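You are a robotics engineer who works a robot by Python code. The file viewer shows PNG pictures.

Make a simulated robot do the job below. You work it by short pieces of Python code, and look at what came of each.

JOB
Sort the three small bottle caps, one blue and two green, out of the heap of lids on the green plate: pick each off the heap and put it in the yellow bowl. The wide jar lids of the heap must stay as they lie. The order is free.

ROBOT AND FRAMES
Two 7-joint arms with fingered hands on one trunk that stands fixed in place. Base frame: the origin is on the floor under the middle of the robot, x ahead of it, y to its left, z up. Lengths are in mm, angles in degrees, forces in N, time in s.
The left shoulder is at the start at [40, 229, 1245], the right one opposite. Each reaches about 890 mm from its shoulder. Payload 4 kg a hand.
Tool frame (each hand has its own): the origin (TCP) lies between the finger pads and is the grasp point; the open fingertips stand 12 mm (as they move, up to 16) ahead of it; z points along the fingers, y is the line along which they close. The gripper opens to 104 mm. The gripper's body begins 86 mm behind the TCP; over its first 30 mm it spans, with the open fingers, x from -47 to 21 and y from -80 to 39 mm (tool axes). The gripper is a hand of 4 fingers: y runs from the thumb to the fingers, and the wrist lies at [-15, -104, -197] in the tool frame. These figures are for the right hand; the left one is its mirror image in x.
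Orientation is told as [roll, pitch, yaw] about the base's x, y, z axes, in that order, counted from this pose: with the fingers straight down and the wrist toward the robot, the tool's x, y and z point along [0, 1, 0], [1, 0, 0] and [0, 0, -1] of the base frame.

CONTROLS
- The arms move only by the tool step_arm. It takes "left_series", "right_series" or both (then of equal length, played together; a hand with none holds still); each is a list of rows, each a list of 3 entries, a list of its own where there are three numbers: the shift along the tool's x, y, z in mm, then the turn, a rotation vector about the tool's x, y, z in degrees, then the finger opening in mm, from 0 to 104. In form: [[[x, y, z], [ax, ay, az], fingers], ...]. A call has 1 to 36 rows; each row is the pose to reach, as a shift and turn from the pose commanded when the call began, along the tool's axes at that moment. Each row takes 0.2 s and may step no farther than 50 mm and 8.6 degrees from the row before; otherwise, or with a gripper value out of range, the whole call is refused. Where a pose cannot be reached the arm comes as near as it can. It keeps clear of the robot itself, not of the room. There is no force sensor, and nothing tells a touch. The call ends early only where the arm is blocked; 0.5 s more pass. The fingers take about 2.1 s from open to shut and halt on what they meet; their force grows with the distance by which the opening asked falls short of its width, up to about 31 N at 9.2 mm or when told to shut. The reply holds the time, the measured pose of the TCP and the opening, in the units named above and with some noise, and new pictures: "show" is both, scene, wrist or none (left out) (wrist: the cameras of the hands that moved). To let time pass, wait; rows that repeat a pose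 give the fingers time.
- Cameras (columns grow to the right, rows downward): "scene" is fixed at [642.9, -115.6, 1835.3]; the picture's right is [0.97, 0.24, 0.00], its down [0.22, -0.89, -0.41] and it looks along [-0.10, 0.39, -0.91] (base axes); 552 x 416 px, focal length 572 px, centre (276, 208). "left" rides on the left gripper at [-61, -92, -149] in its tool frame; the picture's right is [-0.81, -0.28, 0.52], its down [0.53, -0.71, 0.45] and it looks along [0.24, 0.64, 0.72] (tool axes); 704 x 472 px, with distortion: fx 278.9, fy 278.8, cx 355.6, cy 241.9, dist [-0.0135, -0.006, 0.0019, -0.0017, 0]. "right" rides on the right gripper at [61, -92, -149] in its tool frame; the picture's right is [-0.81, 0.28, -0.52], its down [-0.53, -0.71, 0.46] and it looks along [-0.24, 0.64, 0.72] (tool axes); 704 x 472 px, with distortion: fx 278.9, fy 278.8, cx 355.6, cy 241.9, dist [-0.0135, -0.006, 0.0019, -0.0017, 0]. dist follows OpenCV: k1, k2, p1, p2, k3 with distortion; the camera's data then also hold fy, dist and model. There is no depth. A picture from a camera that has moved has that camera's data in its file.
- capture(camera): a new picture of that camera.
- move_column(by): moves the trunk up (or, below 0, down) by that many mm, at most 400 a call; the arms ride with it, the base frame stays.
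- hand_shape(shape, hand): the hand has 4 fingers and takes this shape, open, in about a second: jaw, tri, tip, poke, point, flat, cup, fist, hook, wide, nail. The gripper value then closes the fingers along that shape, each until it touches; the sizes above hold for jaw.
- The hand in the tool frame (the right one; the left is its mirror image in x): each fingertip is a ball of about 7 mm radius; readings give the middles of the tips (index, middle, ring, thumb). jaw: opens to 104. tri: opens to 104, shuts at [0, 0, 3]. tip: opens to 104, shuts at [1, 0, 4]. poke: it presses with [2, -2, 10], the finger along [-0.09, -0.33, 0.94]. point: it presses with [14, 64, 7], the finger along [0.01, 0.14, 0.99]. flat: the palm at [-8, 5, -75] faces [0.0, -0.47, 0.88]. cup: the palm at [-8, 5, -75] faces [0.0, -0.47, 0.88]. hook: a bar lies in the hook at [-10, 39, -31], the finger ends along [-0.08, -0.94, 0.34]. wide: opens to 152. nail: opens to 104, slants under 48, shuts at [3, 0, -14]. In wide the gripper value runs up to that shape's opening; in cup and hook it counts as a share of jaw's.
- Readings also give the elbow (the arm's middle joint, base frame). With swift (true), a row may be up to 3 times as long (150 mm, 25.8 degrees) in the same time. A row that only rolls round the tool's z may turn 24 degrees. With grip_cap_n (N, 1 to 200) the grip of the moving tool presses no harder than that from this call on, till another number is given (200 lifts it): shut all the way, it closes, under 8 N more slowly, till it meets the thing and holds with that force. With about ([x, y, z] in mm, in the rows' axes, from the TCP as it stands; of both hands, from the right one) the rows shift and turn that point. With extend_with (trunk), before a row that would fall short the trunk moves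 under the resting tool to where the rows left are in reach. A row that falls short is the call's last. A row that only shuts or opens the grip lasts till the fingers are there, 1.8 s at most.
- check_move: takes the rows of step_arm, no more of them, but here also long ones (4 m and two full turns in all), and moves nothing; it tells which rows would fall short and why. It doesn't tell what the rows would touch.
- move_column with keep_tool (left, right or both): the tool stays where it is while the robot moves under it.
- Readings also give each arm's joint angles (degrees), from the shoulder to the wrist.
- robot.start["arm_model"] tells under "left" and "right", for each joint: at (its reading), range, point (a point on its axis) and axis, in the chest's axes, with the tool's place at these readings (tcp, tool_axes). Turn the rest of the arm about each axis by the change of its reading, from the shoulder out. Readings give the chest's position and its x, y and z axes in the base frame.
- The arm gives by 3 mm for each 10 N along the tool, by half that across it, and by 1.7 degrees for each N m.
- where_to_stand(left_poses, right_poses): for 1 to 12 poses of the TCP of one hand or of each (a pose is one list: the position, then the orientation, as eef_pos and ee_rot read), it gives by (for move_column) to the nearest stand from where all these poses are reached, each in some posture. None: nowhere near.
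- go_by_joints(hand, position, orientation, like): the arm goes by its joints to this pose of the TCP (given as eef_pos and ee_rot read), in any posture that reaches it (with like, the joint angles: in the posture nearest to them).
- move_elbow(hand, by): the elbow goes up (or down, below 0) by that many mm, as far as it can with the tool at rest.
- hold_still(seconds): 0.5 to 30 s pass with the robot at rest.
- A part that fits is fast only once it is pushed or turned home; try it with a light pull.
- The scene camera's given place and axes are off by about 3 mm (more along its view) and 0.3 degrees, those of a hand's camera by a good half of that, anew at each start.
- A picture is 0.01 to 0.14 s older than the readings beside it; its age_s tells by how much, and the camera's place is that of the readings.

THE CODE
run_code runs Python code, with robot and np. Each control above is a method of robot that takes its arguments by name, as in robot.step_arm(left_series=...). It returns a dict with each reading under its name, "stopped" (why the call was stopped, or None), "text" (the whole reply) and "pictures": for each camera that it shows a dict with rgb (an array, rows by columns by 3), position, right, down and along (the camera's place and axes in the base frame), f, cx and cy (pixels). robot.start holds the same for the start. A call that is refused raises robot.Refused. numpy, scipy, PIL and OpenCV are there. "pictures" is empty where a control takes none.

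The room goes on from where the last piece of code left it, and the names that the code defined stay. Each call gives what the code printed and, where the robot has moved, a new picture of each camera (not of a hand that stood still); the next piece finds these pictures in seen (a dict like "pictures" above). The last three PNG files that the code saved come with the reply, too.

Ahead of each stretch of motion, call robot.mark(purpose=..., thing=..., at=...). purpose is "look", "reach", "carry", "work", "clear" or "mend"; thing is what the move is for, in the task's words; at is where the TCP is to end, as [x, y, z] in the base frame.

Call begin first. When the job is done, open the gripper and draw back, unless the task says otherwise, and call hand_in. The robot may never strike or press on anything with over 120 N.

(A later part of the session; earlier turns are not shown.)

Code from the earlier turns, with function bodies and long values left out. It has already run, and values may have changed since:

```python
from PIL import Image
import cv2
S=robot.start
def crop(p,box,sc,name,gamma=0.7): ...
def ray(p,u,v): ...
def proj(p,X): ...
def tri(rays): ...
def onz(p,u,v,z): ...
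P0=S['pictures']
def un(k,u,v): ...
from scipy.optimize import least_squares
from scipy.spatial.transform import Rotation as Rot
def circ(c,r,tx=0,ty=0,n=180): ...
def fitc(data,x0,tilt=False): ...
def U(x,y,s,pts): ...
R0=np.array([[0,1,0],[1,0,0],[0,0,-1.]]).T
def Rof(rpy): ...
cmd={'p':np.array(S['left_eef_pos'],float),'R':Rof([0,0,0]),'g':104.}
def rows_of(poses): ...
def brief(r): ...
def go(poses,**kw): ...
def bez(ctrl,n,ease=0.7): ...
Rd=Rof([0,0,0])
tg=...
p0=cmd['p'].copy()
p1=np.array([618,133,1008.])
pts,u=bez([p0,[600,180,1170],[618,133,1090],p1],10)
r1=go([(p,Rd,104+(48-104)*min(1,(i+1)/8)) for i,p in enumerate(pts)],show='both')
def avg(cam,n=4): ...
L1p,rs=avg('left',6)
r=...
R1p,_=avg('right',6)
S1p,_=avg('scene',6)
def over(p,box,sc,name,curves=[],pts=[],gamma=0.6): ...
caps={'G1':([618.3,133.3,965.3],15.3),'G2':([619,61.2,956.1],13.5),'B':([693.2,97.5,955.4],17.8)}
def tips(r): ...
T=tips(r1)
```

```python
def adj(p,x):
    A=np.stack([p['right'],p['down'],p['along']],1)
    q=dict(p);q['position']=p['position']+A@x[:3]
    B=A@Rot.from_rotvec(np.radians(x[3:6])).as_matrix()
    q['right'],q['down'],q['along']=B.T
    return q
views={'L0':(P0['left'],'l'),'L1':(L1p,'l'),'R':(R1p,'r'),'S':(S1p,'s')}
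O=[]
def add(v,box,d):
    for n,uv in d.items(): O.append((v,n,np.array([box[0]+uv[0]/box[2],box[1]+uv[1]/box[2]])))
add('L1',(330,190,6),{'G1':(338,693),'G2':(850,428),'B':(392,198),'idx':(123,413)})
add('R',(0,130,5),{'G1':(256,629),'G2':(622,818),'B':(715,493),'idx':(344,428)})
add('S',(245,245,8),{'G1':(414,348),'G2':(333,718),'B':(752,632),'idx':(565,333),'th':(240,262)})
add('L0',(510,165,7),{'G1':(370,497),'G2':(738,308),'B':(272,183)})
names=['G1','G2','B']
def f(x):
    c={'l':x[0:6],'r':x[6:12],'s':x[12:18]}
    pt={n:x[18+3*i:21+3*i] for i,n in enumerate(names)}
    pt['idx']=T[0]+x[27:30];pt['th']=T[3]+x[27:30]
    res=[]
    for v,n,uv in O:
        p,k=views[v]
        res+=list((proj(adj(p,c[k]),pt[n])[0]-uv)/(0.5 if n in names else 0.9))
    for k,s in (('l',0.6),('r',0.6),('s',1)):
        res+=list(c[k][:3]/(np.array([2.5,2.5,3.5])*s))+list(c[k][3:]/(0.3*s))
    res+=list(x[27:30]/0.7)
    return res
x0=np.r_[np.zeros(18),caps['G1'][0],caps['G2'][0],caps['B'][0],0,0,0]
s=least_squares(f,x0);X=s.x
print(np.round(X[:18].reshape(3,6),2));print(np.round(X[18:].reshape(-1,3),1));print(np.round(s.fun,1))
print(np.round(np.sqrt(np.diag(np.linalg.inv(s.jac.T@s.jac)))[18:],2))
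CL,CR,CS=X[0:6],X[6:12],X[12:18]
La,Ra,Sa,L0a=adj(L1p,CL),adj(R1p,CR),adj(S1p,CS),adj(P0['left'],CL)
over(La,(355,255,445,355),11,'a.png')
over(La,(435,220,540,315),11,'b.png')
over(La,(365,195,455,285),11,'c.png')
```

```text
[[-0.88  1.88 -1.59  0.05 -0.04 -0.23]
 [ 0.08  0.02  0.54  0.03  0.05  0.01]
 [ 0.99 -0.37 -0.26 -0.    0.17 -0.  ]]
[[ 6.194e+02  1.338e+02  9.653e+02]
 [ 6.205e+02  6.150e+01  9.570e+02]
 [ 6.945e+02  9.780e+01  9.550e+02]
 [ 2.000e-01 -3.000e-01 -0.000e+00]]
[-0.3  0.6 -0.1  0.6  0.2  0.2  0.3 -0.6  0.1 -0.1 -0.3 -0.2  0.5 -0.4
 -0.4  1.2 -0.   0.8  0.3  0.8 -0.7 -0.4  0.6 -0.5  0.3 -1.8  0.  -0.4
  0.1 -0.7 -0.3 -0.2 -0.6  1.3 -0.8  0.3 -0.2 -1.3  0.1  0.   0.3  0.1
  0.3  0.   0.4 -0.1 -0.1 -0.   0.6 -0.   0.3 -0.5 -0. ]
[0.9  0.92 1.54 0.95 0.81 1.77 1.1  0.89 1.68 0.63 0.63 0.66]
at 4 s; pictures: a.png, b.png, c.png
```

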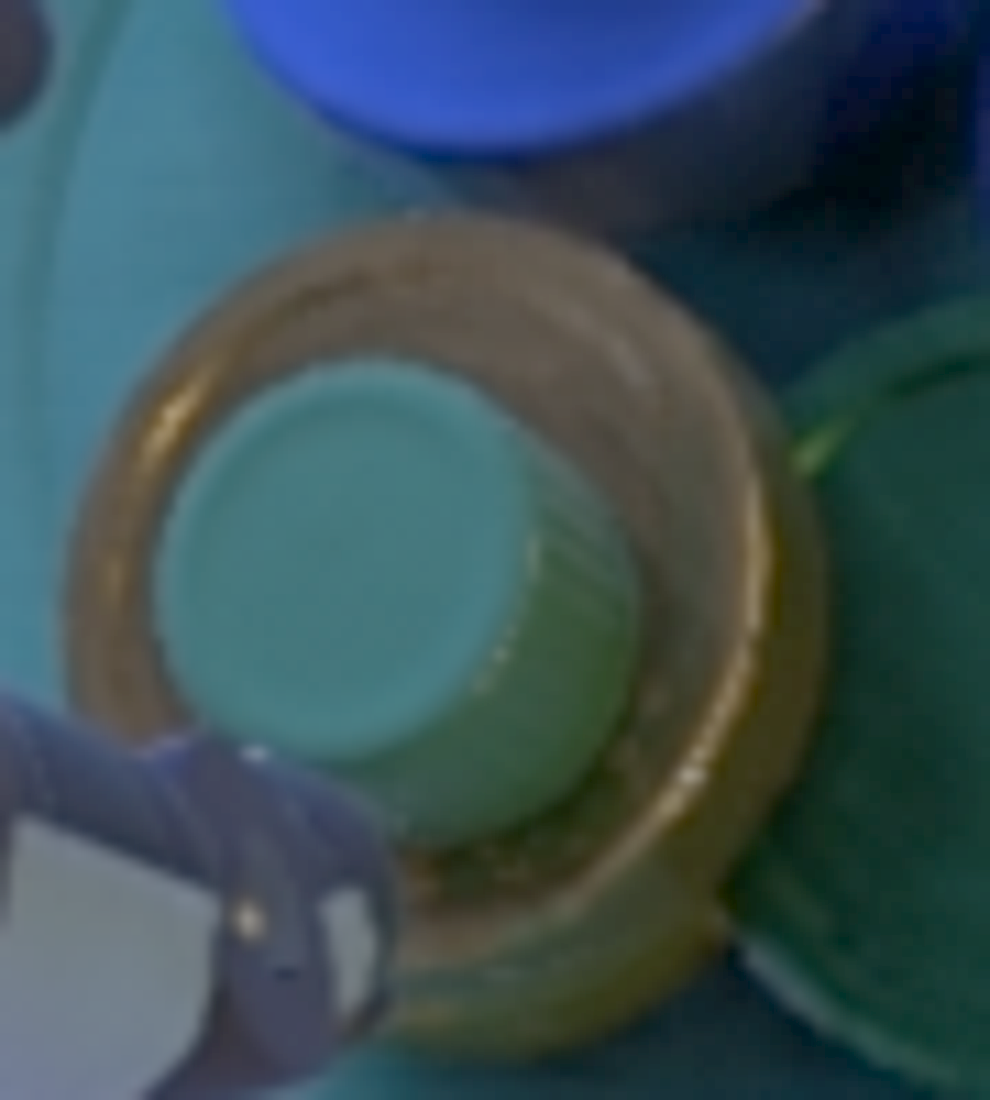

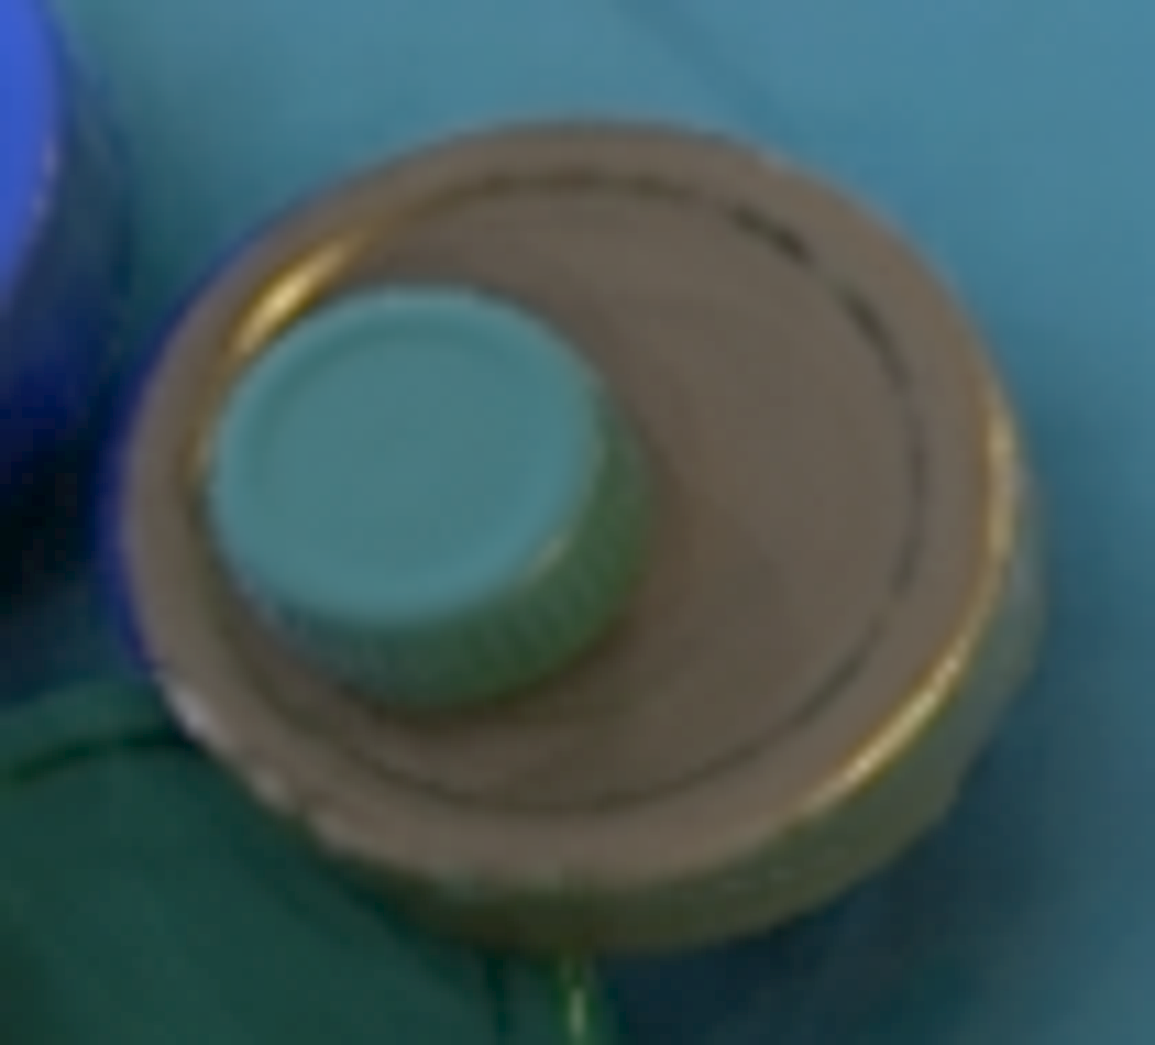

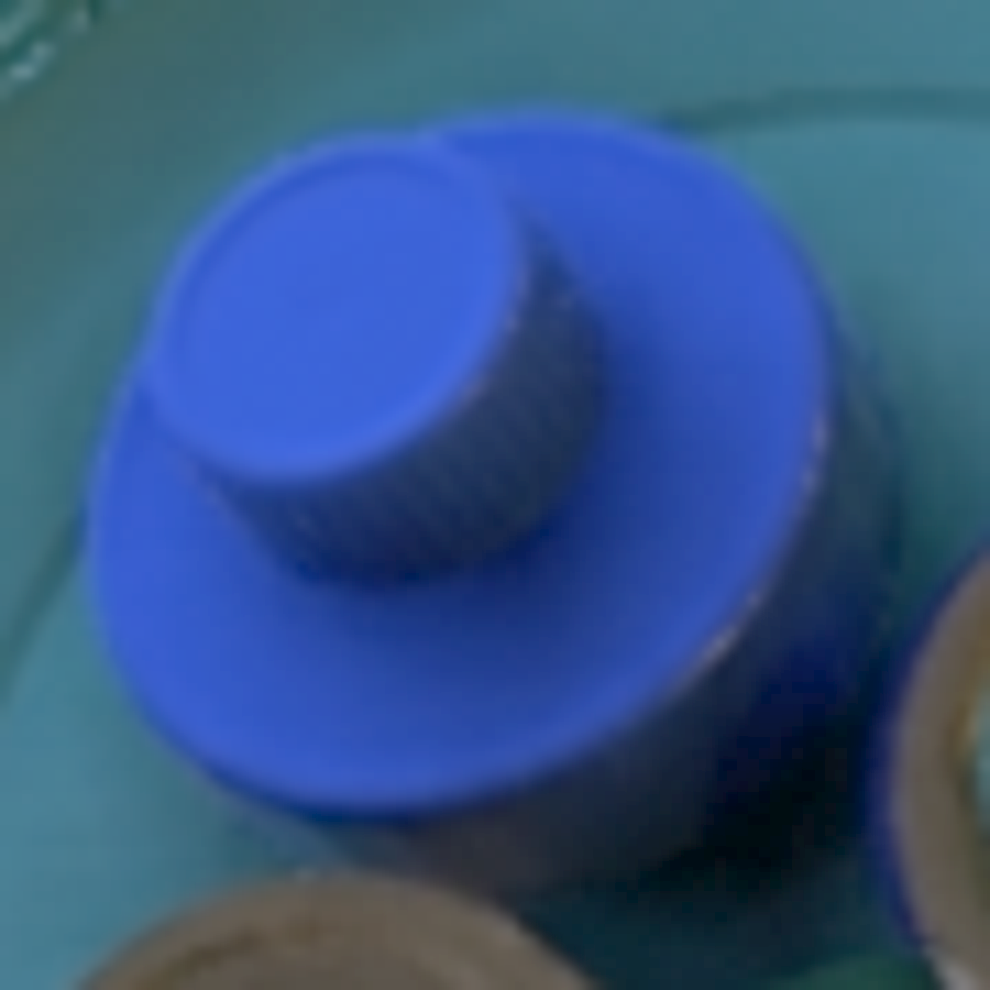

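```python
np.set_printoptions(suppress=True,precision=2)
C={n:X[18+3*i:21+3*i] for i,n in enumerate(names)}
E={'G1':((355,255,11),[(157,590),(200,455),(290,375),(380,355),(470,385),(530,500),(470,700),(340,762)],[(640,600),(615,715),(540,805),(450,843)]),
'G2':((435,220,11),[(207,490),(260,360),(420,283),(550,320),(605,420),(540,560),(390,628),(260,590)],[(655,510),(620,620),(540,685),(440,710),(330,680)]),
'B':((365,195,11),[(148,350),(220,205),(380,130),(490,175),(525,270),(460,400),(290,485),(190,450)],[(605,380),(560,505),(470,565),(380,587),(300,570)])}
for n,(b,top,bot) in E.items():
    rr=[np.linalg.norm(onz(La,u,v,C[n][2])-C[n]) for u,v in U(*b,top)]
    print(n,C[n],'r',np.round(rr,1))
    for dr in (0.3,1.0):
        r_=np.mean(rr)+dr
        s2=least_squares(lambda h:[np.linalg.norm((onz(La,u,v,C[n][2]-h[0])-C[n])[:2])-r_ for u,v in U(*b,bot)],[12.])
        print('  r',round(r_,1),'h',s2.x,s2.fun)
print('L1',fitc([(La,U(355,255,11,[(62,620),(110,420),(260,260),(440,210),(620,255),(765,470),(770,620),(700,795),(590,910)])),
 (Ra,U(0,130,5,[(97,660),(170,555),(330,514),(450,555),(485,640),(420,735),(290,775),(150,740)])),
 (Sa,U(245,245,8,[(292,390),(330,285),(595,410),(540,495),(440,525),(340,485)]))],[623,135,950,31],True))
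print('L2',fitc([(La,U(435,220,11,[(125,520),(220,280),(570,120),(860,205),(1010,450),(950,690),(800,830),(560,885),(300,820)])),
 (Ra,U(0,130,5,[(477,880),(540,775),(670,730),(780,765),(817,850),(760,955),(630,992),(520,960)])),
 (Sa,U(245,245,8,[(163,770),(210,660),(320,618),(425,660),(467,770),(420,885),(310,925),(205,880)]))],[616,54,947,31],True))
print('LB',fitc([(La,U(365,195,11,[(88,540),(540,108),(730,170),(830,370),(735,630),(560,770),(370,815),(170,740)])),
 (Ra,U(0,130,5,[(518,560),(580,460),(720,417),(840,465),(877,545),(820,635),(690,675),(570,640)])),
 (Sa,U(245,245,8,[(533,650),(590,515),(715,468),(845,520),(897,650),(840,785),(715,830),(585,780)]))],[686,97,939,36],True))
```

```text
G1 [619.4  133.75 965.31] r [15.1 15.  15.1 15.2 15.3 14.6 14.5 14.3]
  r 15.2 h [18.5] [ 0.   -0.26 -0.02  0.54]
  r 15.9 h [16.74] [-0.06 -0.13  0.02  0.29]
G2 [620.45  61.46 957.  ] r [13.1 12.5 13.3 13.5 12.8 11.5 12.3 13.1]
  r 13.1 h [13.65] [ 0.76  0.08 -0.21 -0.05  0.08]
  r 13.8 h [11.52] [ 0.27  0.07 -0.05  0.02 -0.22]
B [694.45  97.83 954.96] r [18.2 18.5 18.5 17.5 17.3 16.6 17.2 17.5]
  r 18.0 h [18.28] [-0.27  0.45 -0.26 -0.13  0.21]
  r 18.7 h [17.02] [-0.47  0.61 -0.11 -0.2  -0.25]
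L1 (array([626.17, 135.58, 946.02,  29.92,   0.03,  -0.01]), np.float64(0.41))
L2 (array([619.22,  53.78, 945.47,  29.4 ,   0.04,   0.03]), np.float64(0.58))
LB (array([689.86,  97.52, 936.88,  35.85,  -0.01,  -0.01]), np.float64(0.64))
at 4 s; pictures: none, as the robot has not moved
```

```python
cmd['p']=np.array([615.9,133.7,1008.0])
robot.mark(purpose='reach',thing='larger green bottle cap',at=[619,134,963])
pts,u=bez([cmd['p'],[619.3,133.7,995],[619.3,133.7,962.8]],4)
r2=go([(p,Rd,48) for p in pts],show='both')
L2p=adj(r2['pictures']['left'],CL);R2p=adj(robot.capture(camera='right')['pictures']['right'],CR)
T2=tips(r2);print(T2)
cc=lambda n,r,h:[circ(C[n],r),circ(C[n]-[0,0,h],r)]
over(L2p,(300,220,460,380),6,'a.png',cc('G1',15.5,17),[T2[0],T2[3]])
over(R2p,(0,190,130,320),7,'b.png',cc('G1',15.5,17),[T2[0],T2[3]])
```

```text
clock 5.3
stopped None
left_eef_pos [618.2, 134.8, 964.2]
left_ee_rot [0.2, 0.2, 0.0]
left_opening 48.0
left_fingertips [[0.2, 31.9, 4.4], [9.1, -4.5, -47.2], [24.4, -7.6, -55.0], [0.4, -31.4, 2.5]]
left_joint angles [65.5, 35.3, -69.7, 99.9, 38.8, -79.3, 60.2]
left_elbow [317.2, 405.0, 1130.7]
chest position [17.1, 0.2, 1244.6]
[[ 650.08  135.02  959.69]
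 [ 613.86  143.74 1011.45]
 [ 610.79  159.01 1019.31]
 [ 586.79  135.21  961.81]]
at 5 s; pictures: scene, left, a.png, b.png
```

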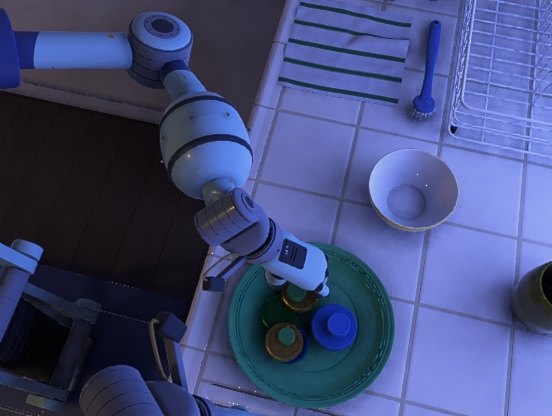

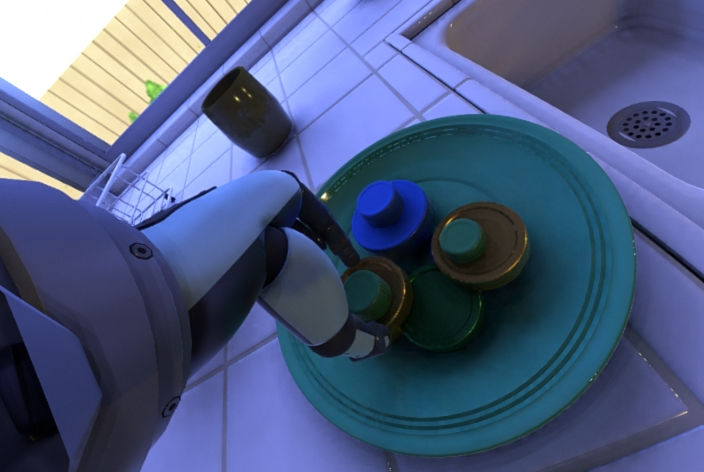

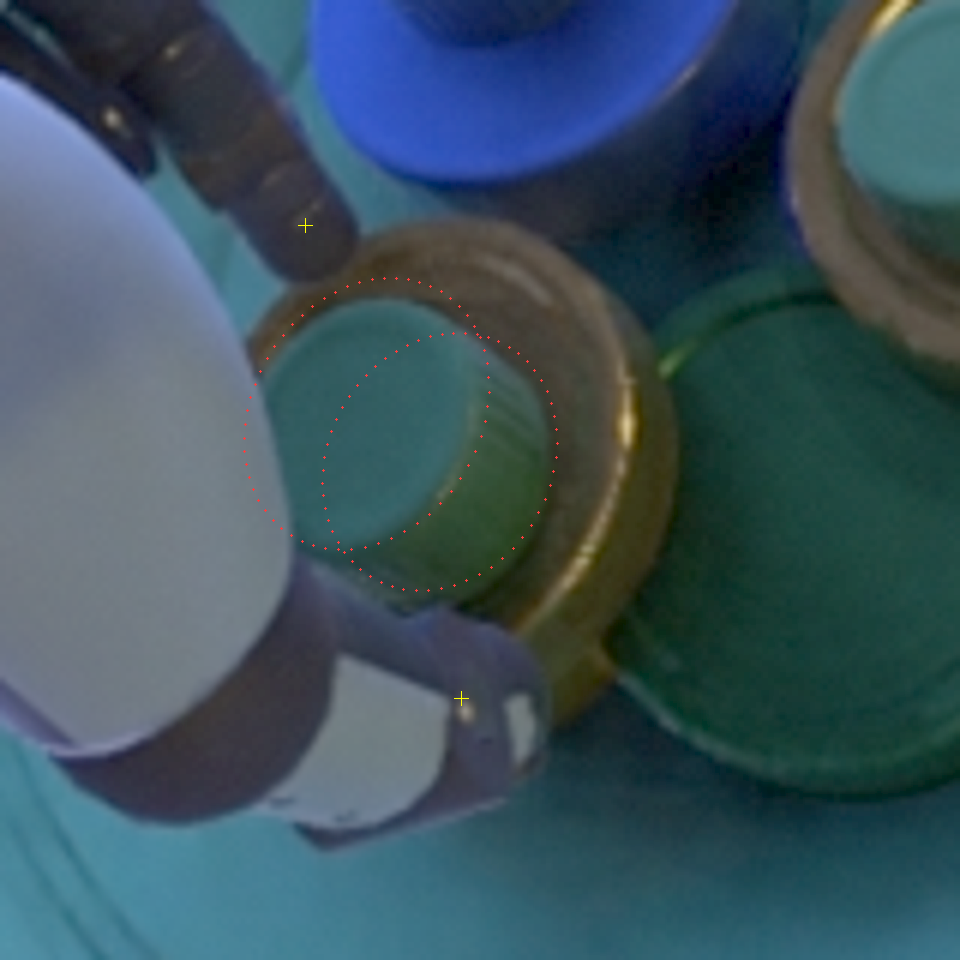

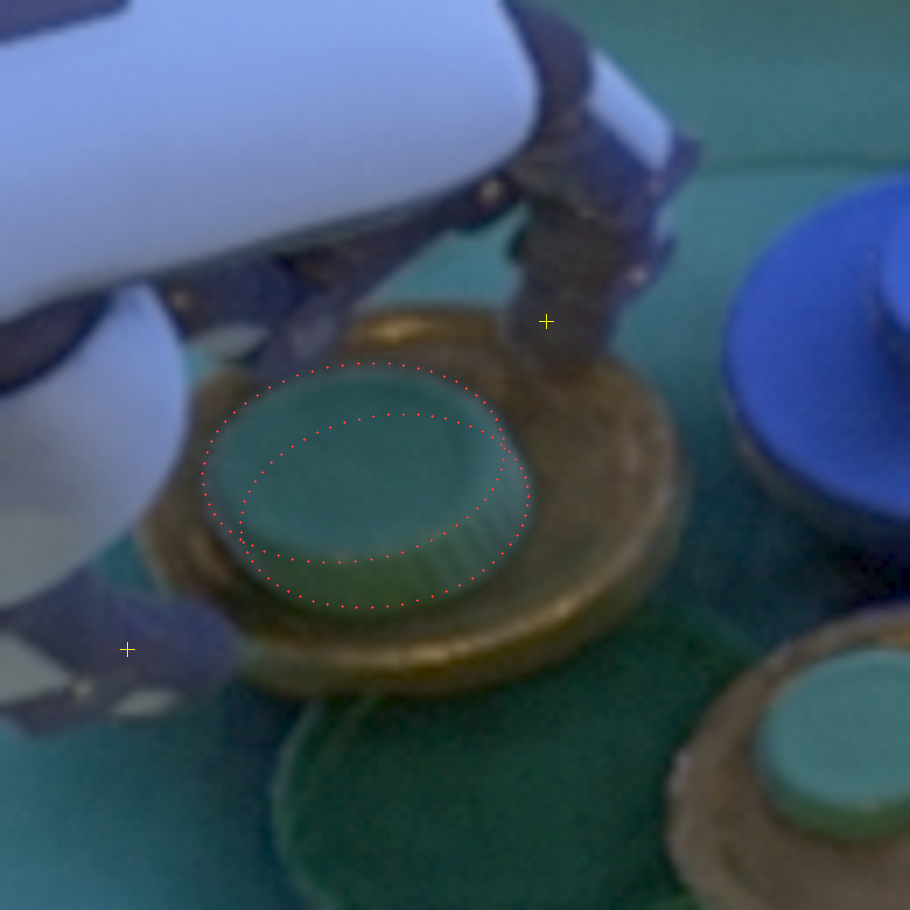

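```python
R0a=adj(P0['right'],CR);S0a=adj(P0['scene'],CS)
print('bowl rim',fitc([(S0a,U(350,130,7,[(135,380),(410,130),(758,430),(450,690),(620,195),(650,640),(200,560)])),
 (L0a,U(335,185,7,[(122,440),(440,123),(640,300),(320,632),(545,525),(200,245)])),
 (R0a,U(0,0,6,[(0,143),(310,260),(437,430),(240,605),(0,637)]))],[750,340,980,75]))
print('bowl bottom',fitc([(S0a,U(350,130,7,[(260,495),(390,380),(532,510),(400,628)])),
 (L0a,U(335,185,7,[(340,480),(470,350),(565,430),(430,568)])),
 (R0a,U(0,0,6,[(20,490),(160,520),(245,585)]))],[750,340,920,35]))
bc=[767.5,343]
prof=[(73,982),(68,965),(62,950),(52,937),(36,925)]
over(R0a,(0,0,130,140),7,'a.png',[circ(bc+[z],r,n=360) for r,z in prof])
over(R2p,(0,60,200,340),4,'b.png')
over(adj(r2['pictures']['scene'],CS),(230,220,360,340),7,'c.png')
```

```text
bowl rim (array([769.75, 345.84, 978.95,  73.78]), np.float64(1.19))
bowl bottom (array([770.64, 345.87, 921.08,  34.11]), np.float64(0.51))
at 5 s; pictures: a.png, b.png, c.png
```

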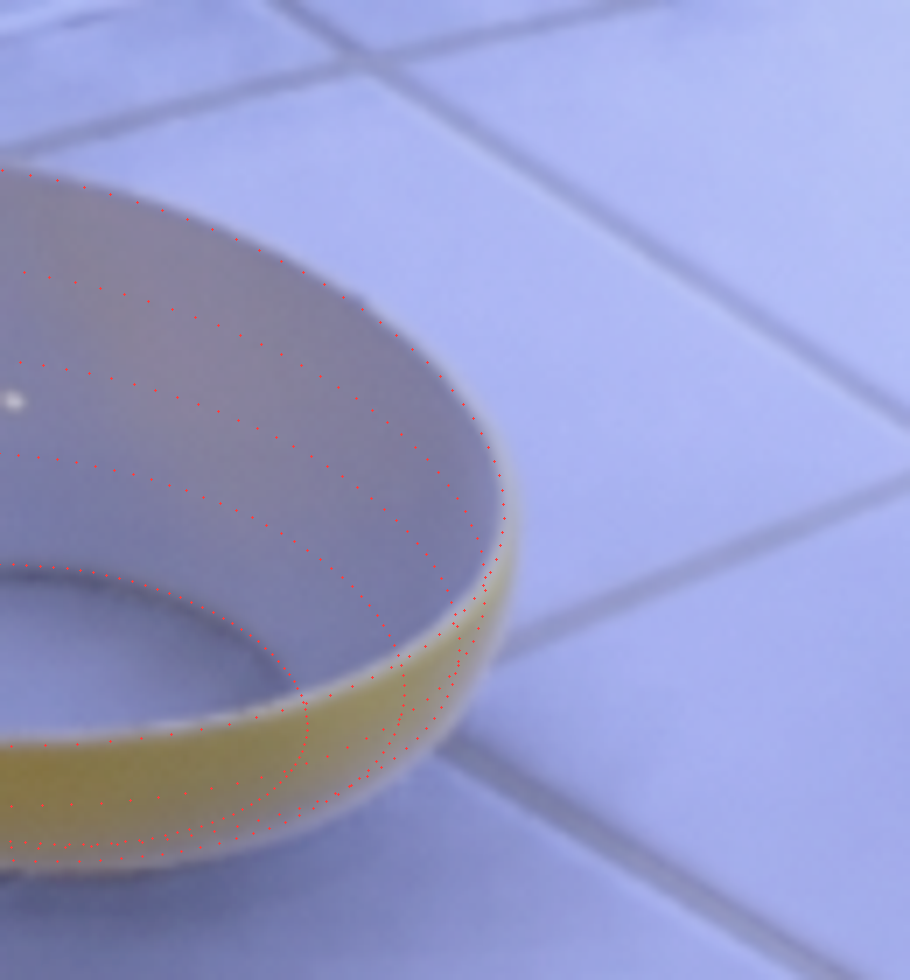

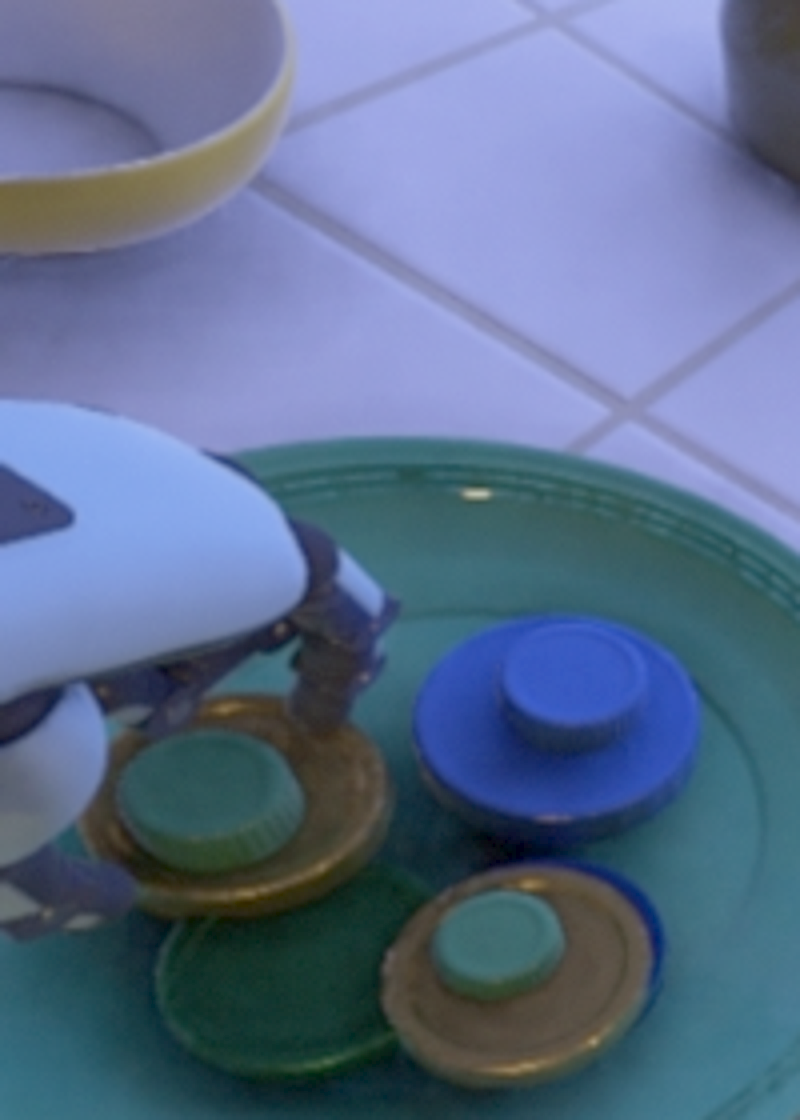

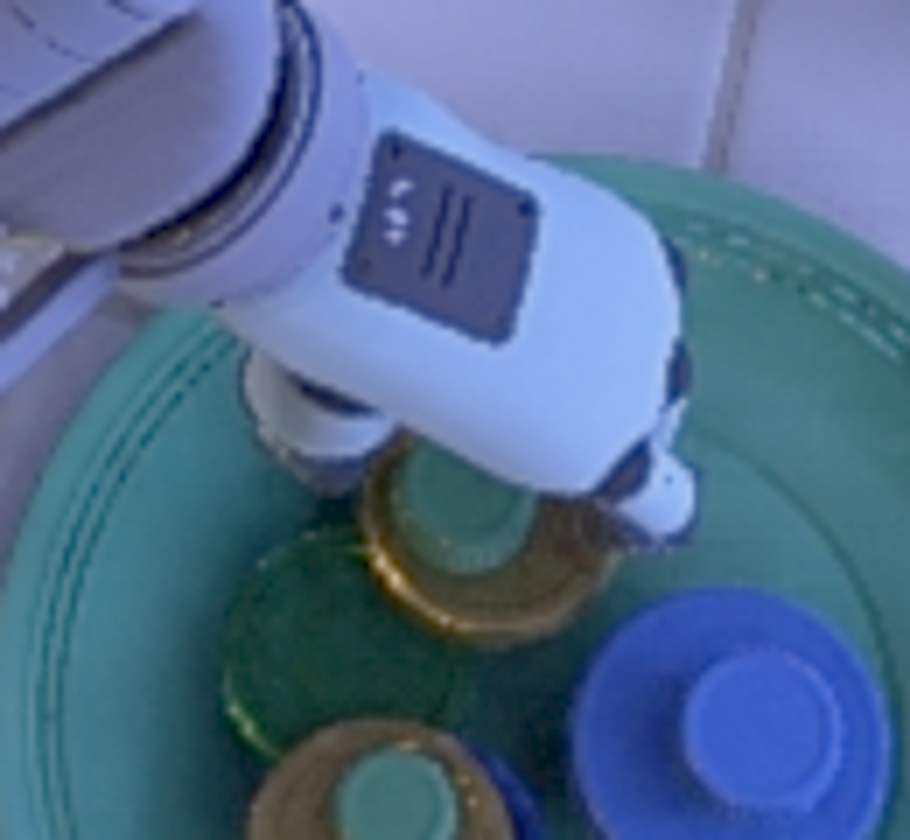

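```python
r3=go([(cmd['p'],Rd,0)],grip_cap_n=5,show='both')
L3p=adj(r3['pictures']['left'],CL);R3p=adj(robot.capture(camera='right')['pictures']['right'],CR)
T3=tips(r3);print(T3)
over(L3p,(300,220,460,380),6,'a.png',cc('G1',15.5,17),[T3[0],T3[3]])
over(R3p,(0,190,130,320),7,'b.png',cc('G1',15.5,17),[T3[0],T3[3]])
```

```text
clock 7.0
stopped None
left_eef_pos [618.2, 134.7, 964.4]
left_ee_rot [0.1, 0.2, 0.0]
left_opening 29.5
left_fingertips [[-0.4, 21.7, 3.9], [9.4, -4.1, -51.6], [24.6, -7.3, -59.4], [-0.8, -20.8, 3.3]]
left_joint angles [65.5, 35.3, -69.7, 99.9, 38.8, -79.3, 60.3]
left_elbow [317.2, 405.0, 1130.7]
chest position [17.2, 0.2, 1244.5]
[[ 639.89  134.31  960.42]
 [ 614.28  144.01 1016.03]
 [ 611.11  159.2  1023.87]
 [ 597.39  133.91  961.17]]
at 7 s; pictures: scene, left, a.png, b.png
```

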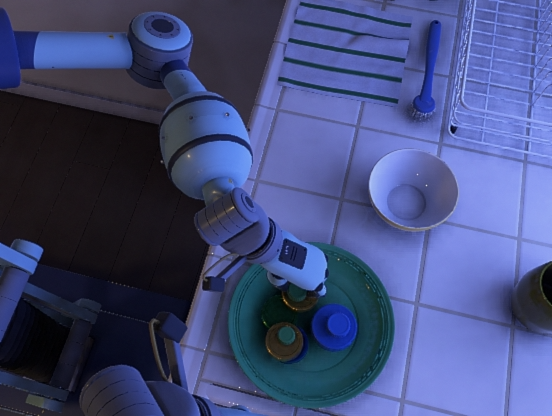

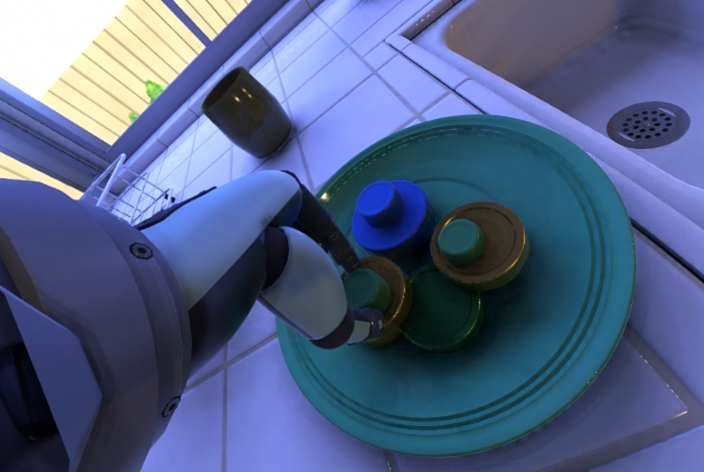

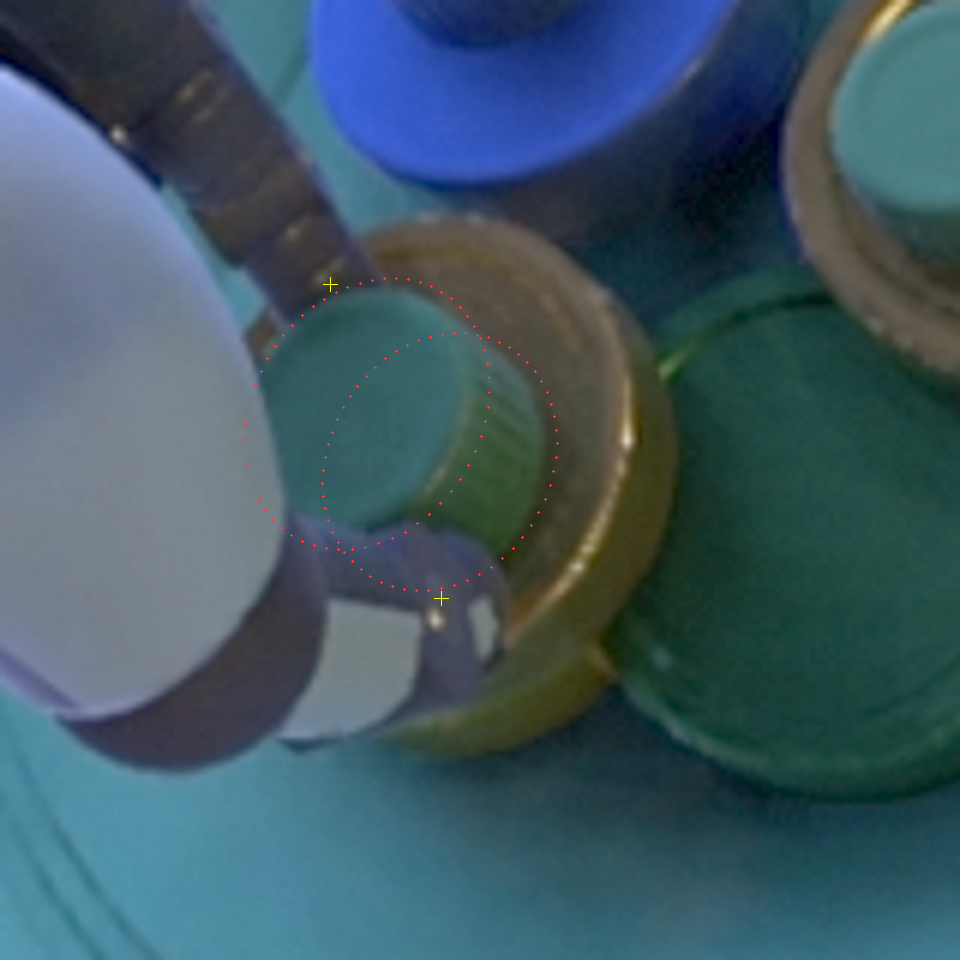

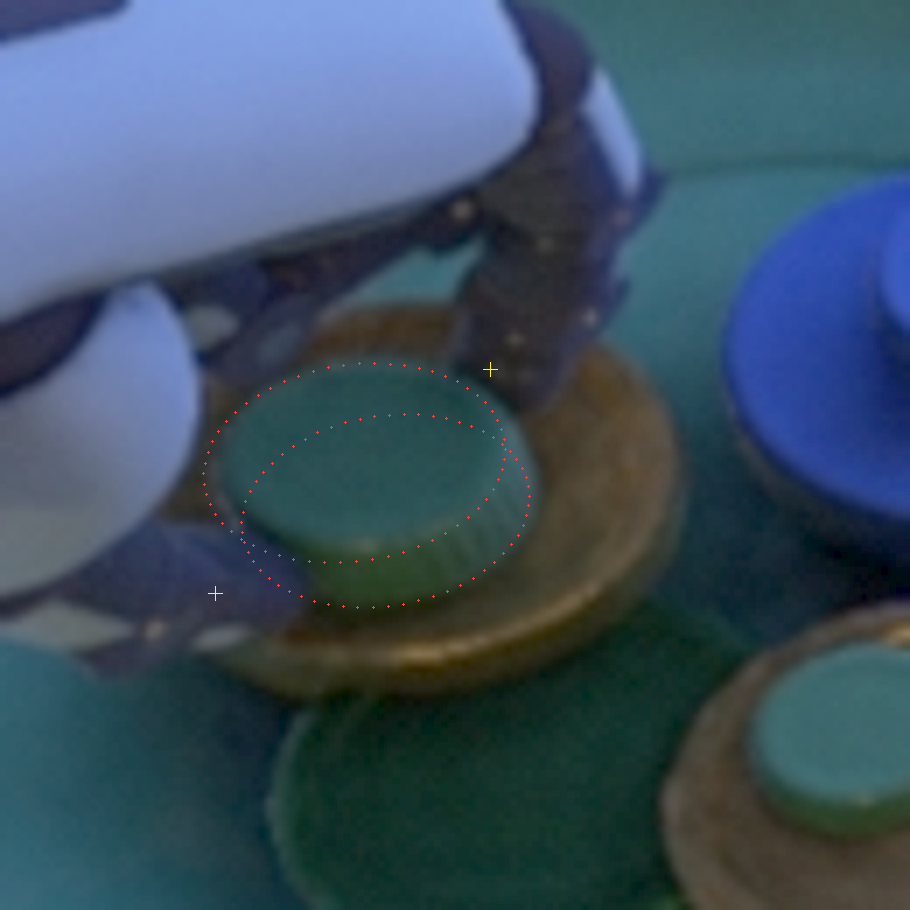

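```python
def shift(a,b,box):
    x0,y0,x1,y1=box
    g=lambda p:cv2.GaussianBlur(p['rgb'].astype(np.float32),(0,0),0.8)
    A,B=g(a),g(b)
    def f(d):
        M=np.float32([[1,0,d[0]],[0,1,d[1]]])
        from scipy.ndimage import shift as sh
        W=sh(B[y0-5:y1+5,x0-5:x1+5],(-d[1],-d[0],0),order=1)[5:-5,5:-5]
        return (W*d[2]-A[y0:y1,x0:x1]).ravel()
    return least_squares(f,[0.1,0.1,1],diff_step=None,x_scale=1,jac='3-point').x[:2]
R3a,_=avg('right',4)
boxes={'G2':(105,280,145,312),'L2':(92,300,168,335),'LG':(36,295,90,335),'B':(100,208,180,270),'plate':(150,165,240,260)}
for nm,a,b in [('start-R1',P0['right'],R1p),('R1-R2',R1p,R2p),('R2-R3',R2p,R3p),('R3-R3a',R3p,R3a)]:
    print(nm,{k:shift(a,b,v) for k,v in boxes.items()})
ims=[np.asarray(Image.fromarray(p['rgb']).crop((10,200,190,345)).resize((720,580),Image.BICUBIC)) for p in (P0['right'],R1p,R2p,R3a)]
Image.fromarray(((np.vstack([np.hstack(ims[:2]),np.hstack(ims[2:])])/255.)**0.6*255).astype(np.uint8)).save('a.png')
```

```text
start-R1 {'G2': array([ 0.04, -0.93]), 'L2': array([ 0.1 , -1.05]), 'LG': array([ 0.54, -0.88]), 'B': array([-0.07, -0.86]), 'plate': array([-0.07, -0.8 ])}
R1-R2 {'G2': array([-0.  ,  0.05]), 'L2': array([-0.13,  0.1 ]), 'LG': array([-0.5 ,  0.15]), 'B': array([-0.08,  0.01]), 'plate': array([-0.13,  0.03])}
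R2-R3 {'G2': array([-1.17, -0.67]), 'L2': array([-0.66, -0.58]), 'LG': array([-0.4 , -0.21]), 'B': array([0.03, 0.03]), 'plate': array([0.05, 0.02])}
R3-R3a {'G2': array([0., 0.]), 'L2': array([0., 0.]), 'LG': array([-0.03,  0.02]), 'B': array([-0.01,  0.01]), 'plate': array([-0.,  0.])}
at 7 s; pictures: a.png
```

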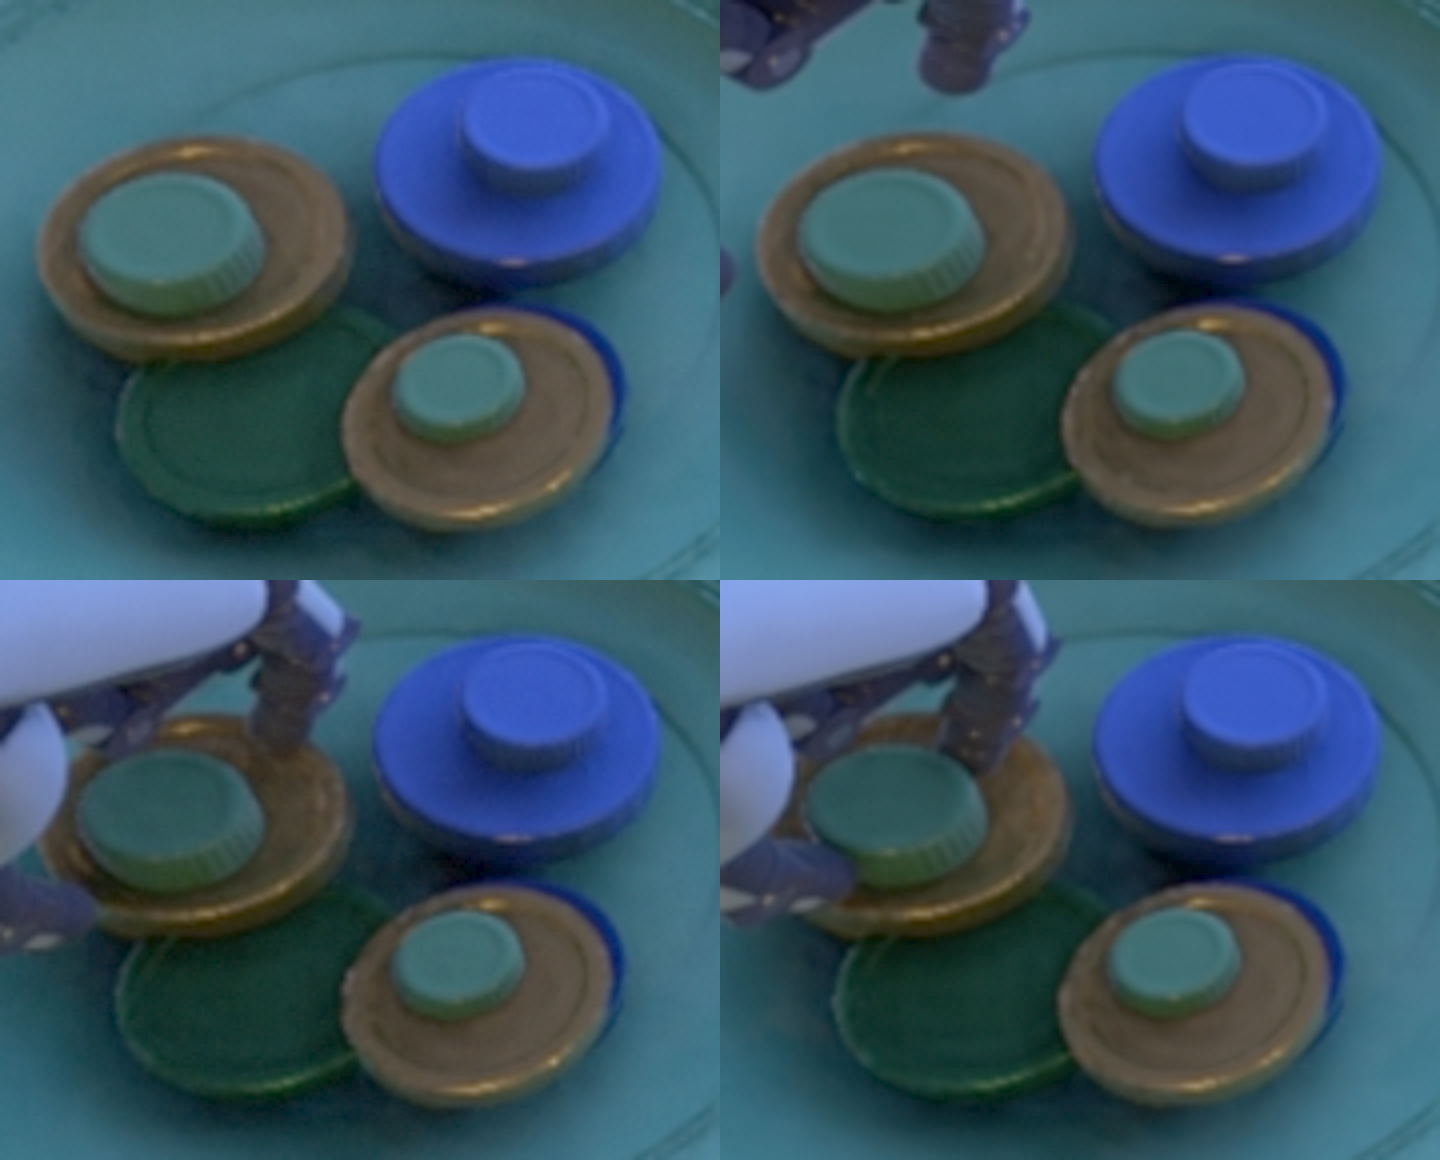

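```python
robot.mark(purpose='carry',thing='larger green bottle cap to the yellow bowl',at=[765,357,943])
p0=cmd['p'].copy()
up=[p0+[0,0,6],p0+[0,0,18]]
pts,u=bez([up[-1],p0+[0,0,85],[765,357,1085],[765,357,980]],10,ease=0.6)
print(np.round(pts))
r4=go([(p,Rd,0) for p in up+list(pts)],show='both')
L4p=adj(r4['pictures']['left'],CL);R4p=adj(avg('right',4)[0],CR)
over(L4p,(260,170,540,450),4,'a.png',[circ([768.5,344,981],73,n=360),circ([768.5,344,924],34,n=360)])
over(R4p,(0,0,260,350),3,'b.png')
print({k:shift(R1p,R4p,v) for k,v in boxes.items()})
```

```text
[[ 622.  138.  997.]
 [ 633.  155. 1015.]
 [ 650.  181. 1030.]
 [ 671.  213. 1040.]
 [ 694.  249. 1045.]
 [ 718.  285. 1044.]
 [ 739.  317. 1036.]
 [ 755.  342. 1019.]
 [ 763.  355.  997.]
 [ 765.  357.  980.]]
clock 10.2
stopped None
left_eef_pos [764.2, 358.1, 980.7]
left_ee_rot [0.2, 0.3, 0.0]
left_opening 26.9
left_fingertips [[-0.8, 21.2, 4.7], [8.6, -3.1, -56.9], [25.3, -6.2, -63.8], [-0.8, -20.8, 3.3]]
left_joint angles [72.1, 34.6, -59.6, 50.3, 58.3, -58.6, 12.3]
left_elbow [330.1, 401.7, 1167.5]
chest position [16.6, -0.3, 1247.5]
{'G2': array([-1.87,  0.02]), 'L2': array([-1.5,  0.2]), 'LG': array([-1.52,  0.25]), 'B': array([-0.24,  0.08]), 'plate': array([-0.2 ,  0.03])}
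at 10 s; pictures: scene, left, a.png, b.png
```

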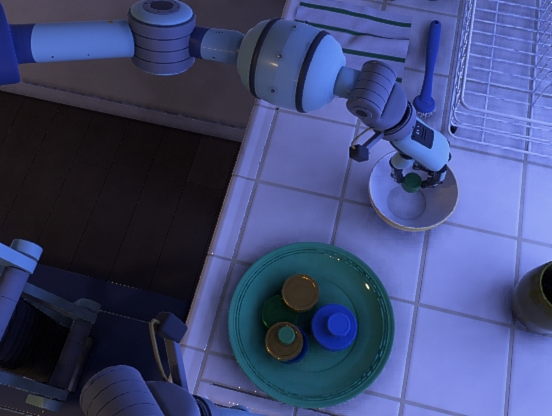

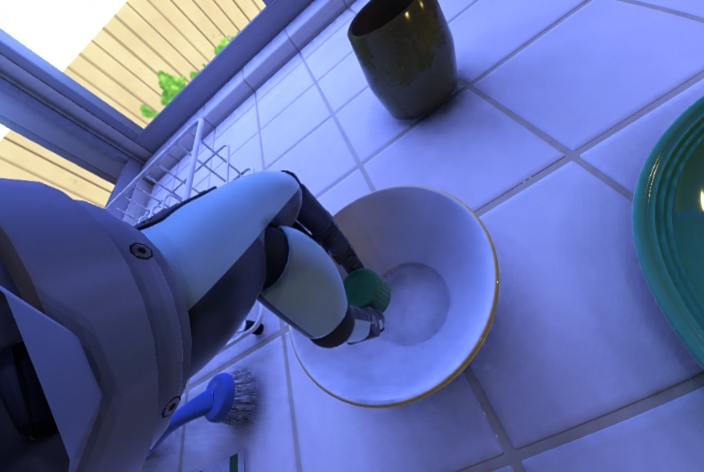

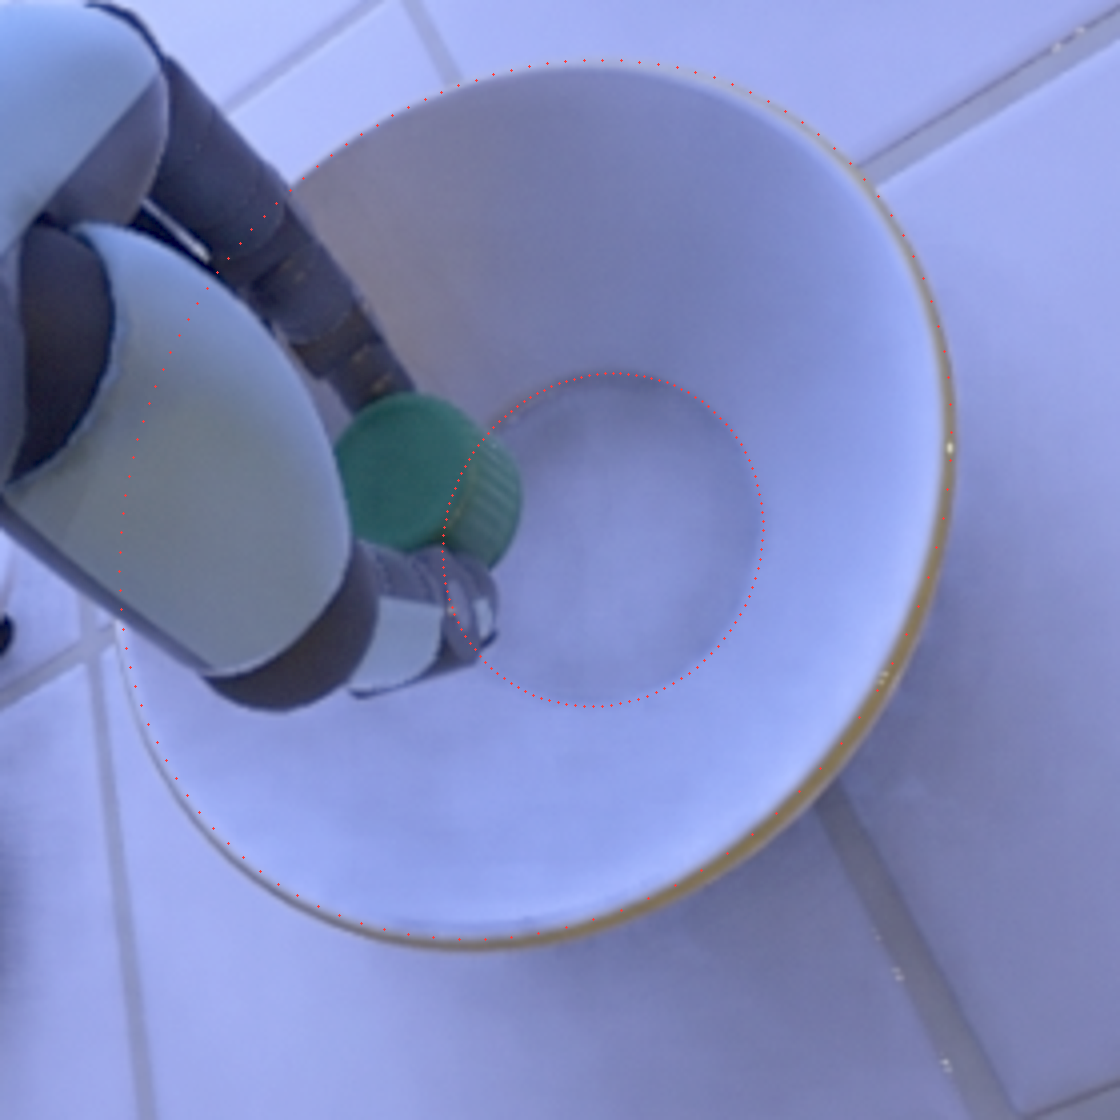

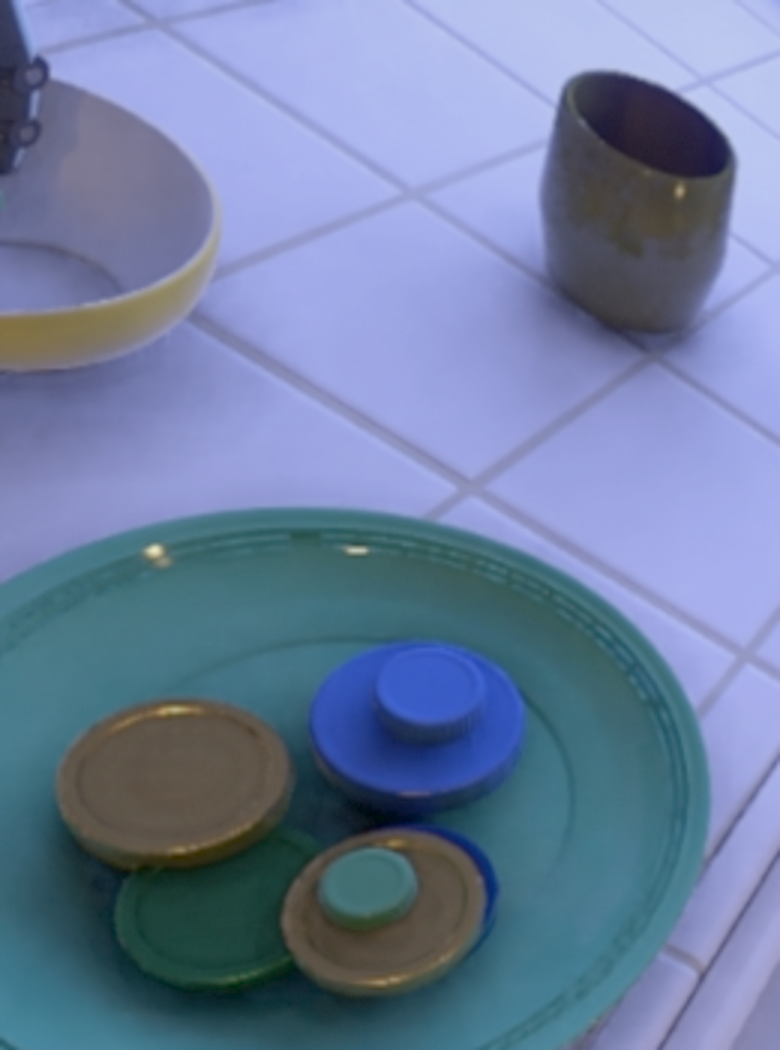

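```python
robot.mark(purpose='carry',thing='larger green bottle cap to the yellow bowl',at=[765,358,943])
pts,u=bez([cmd['p'],[765,357.5,942.5]],3)
r5=go([(p,Rd,0) for p in pts])
robot.mark(purpose='clear',thing='larger green bottle cap',at=[765,358,943])
r5=go([(cmd['p'],Rd,43)],show='both')
L5p=adj(r5['pictures']['left'],CL)
over(L5p,(260,170,540,450),3,'a.png')
if r5['stopped'] is None and r5['left_opening']>38:
    robot.mark(purpose='reach',thing='blue bottle cap',at=[694,98,952])
    p0=cmd['p'].copy()
    pts,u=bez([p0,p0+[0,0,150],[695,97,1090],[695,97,985]],12,ease=0.6)
    print(np.round(pts))
    r6=go([(p,Rd,43 if i<3 else min(54,43+4*(i-2))) for i,p in enumerate(pts)],show='both')
    L6p=adj(r6['pictures']['left'],CL);R6p=adj(avg('right',4)[0],CR)
    T6=tips(r6)
    over(L6p,(310,230,490,400),6,'b.png',cc('B',18,17)+cc('G2',13.5,11.5),[T6[0],T6[3]])
    over(R6p,(40,130,220,340),5,'c.png',cc('B',18,17)+cc('G2',13.5,11.5),[T6[0],T6[3]])
```

```text
clock 11.2
stopped None
left_eef_pos [763.7, 356.3, 943.5]
left_ee_rot [0.2, 0.2, 0.0]
left_opening 28.7
left_fingertips [[-0.8, 21.2, 4.7], [8.6, -3.1, -56.9], [25.4, -4.9, -64.7], [-1.4, -21.0, 3.0]]
left_joint angles [69.2, 33.4, -59.3, 48.0, 57.5, -54.9, 11.6]
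left_elbow [328.4, 395.4, 1154.9]
chest position [16.4, -0.3, 1247.5]
clock 12.5
stopped None
left_eef_pos [764.1, 358.8, 944.5]
left_ee_rot [0.2, 0.2, 0.0]
left_opening 41.6
left_fingertips [[-0.6, 27.7, 3.5], [9.0, -4.1, -49.1], [25.8, -6.8, -56.6], [-1.1, -29.2, 3.0]]
left_joint angles [69.3, 33.4, -59.3, 47.8, 57.6, -54.8, 11.4]
left_elbow [329.1, 395.0, 1155.1]
chest position [16.5, -0.3, 1247.5]
[[ 765.  356.  959.]
 [ 763.  351.  981.]
 [ 759.  337. 1007.]
 [ 753.  312. 1031.]
 [ 744.  278. 1048.]
 [ 733.  240. 1058.]
 [ 723.  200. 1060.]
 [ 713.  163. 1054.]
 [ 704.  132. 1040.]
 [ 698.  110. 1021.]
 [ 696.   99. 1001.]
 [ 695.   97.  985.]]
clock 15.4
stopped None
left_eef_pos [695.4, 97.3, 983.7]
left_ee_rot [0.2, 0.2, 0.0]
left_opening 53.0
left_fingertips [[0.1, 34.0, 4.1], [9.4, -3.9, -46.3], [25.7, -7.0, -56.8], [-0.3, -35.1, 2.9]]
left_joint angles [72.0, 23.0, -70.0, 78.3, 41.5, -75.0, 52.7]
left_elbow [356.3, 337.3, 1150.7]
chest position [17.8, 0.7, 1243.1]
at 15 s; pictures: scene, left, a.png, b.png, c.png
```

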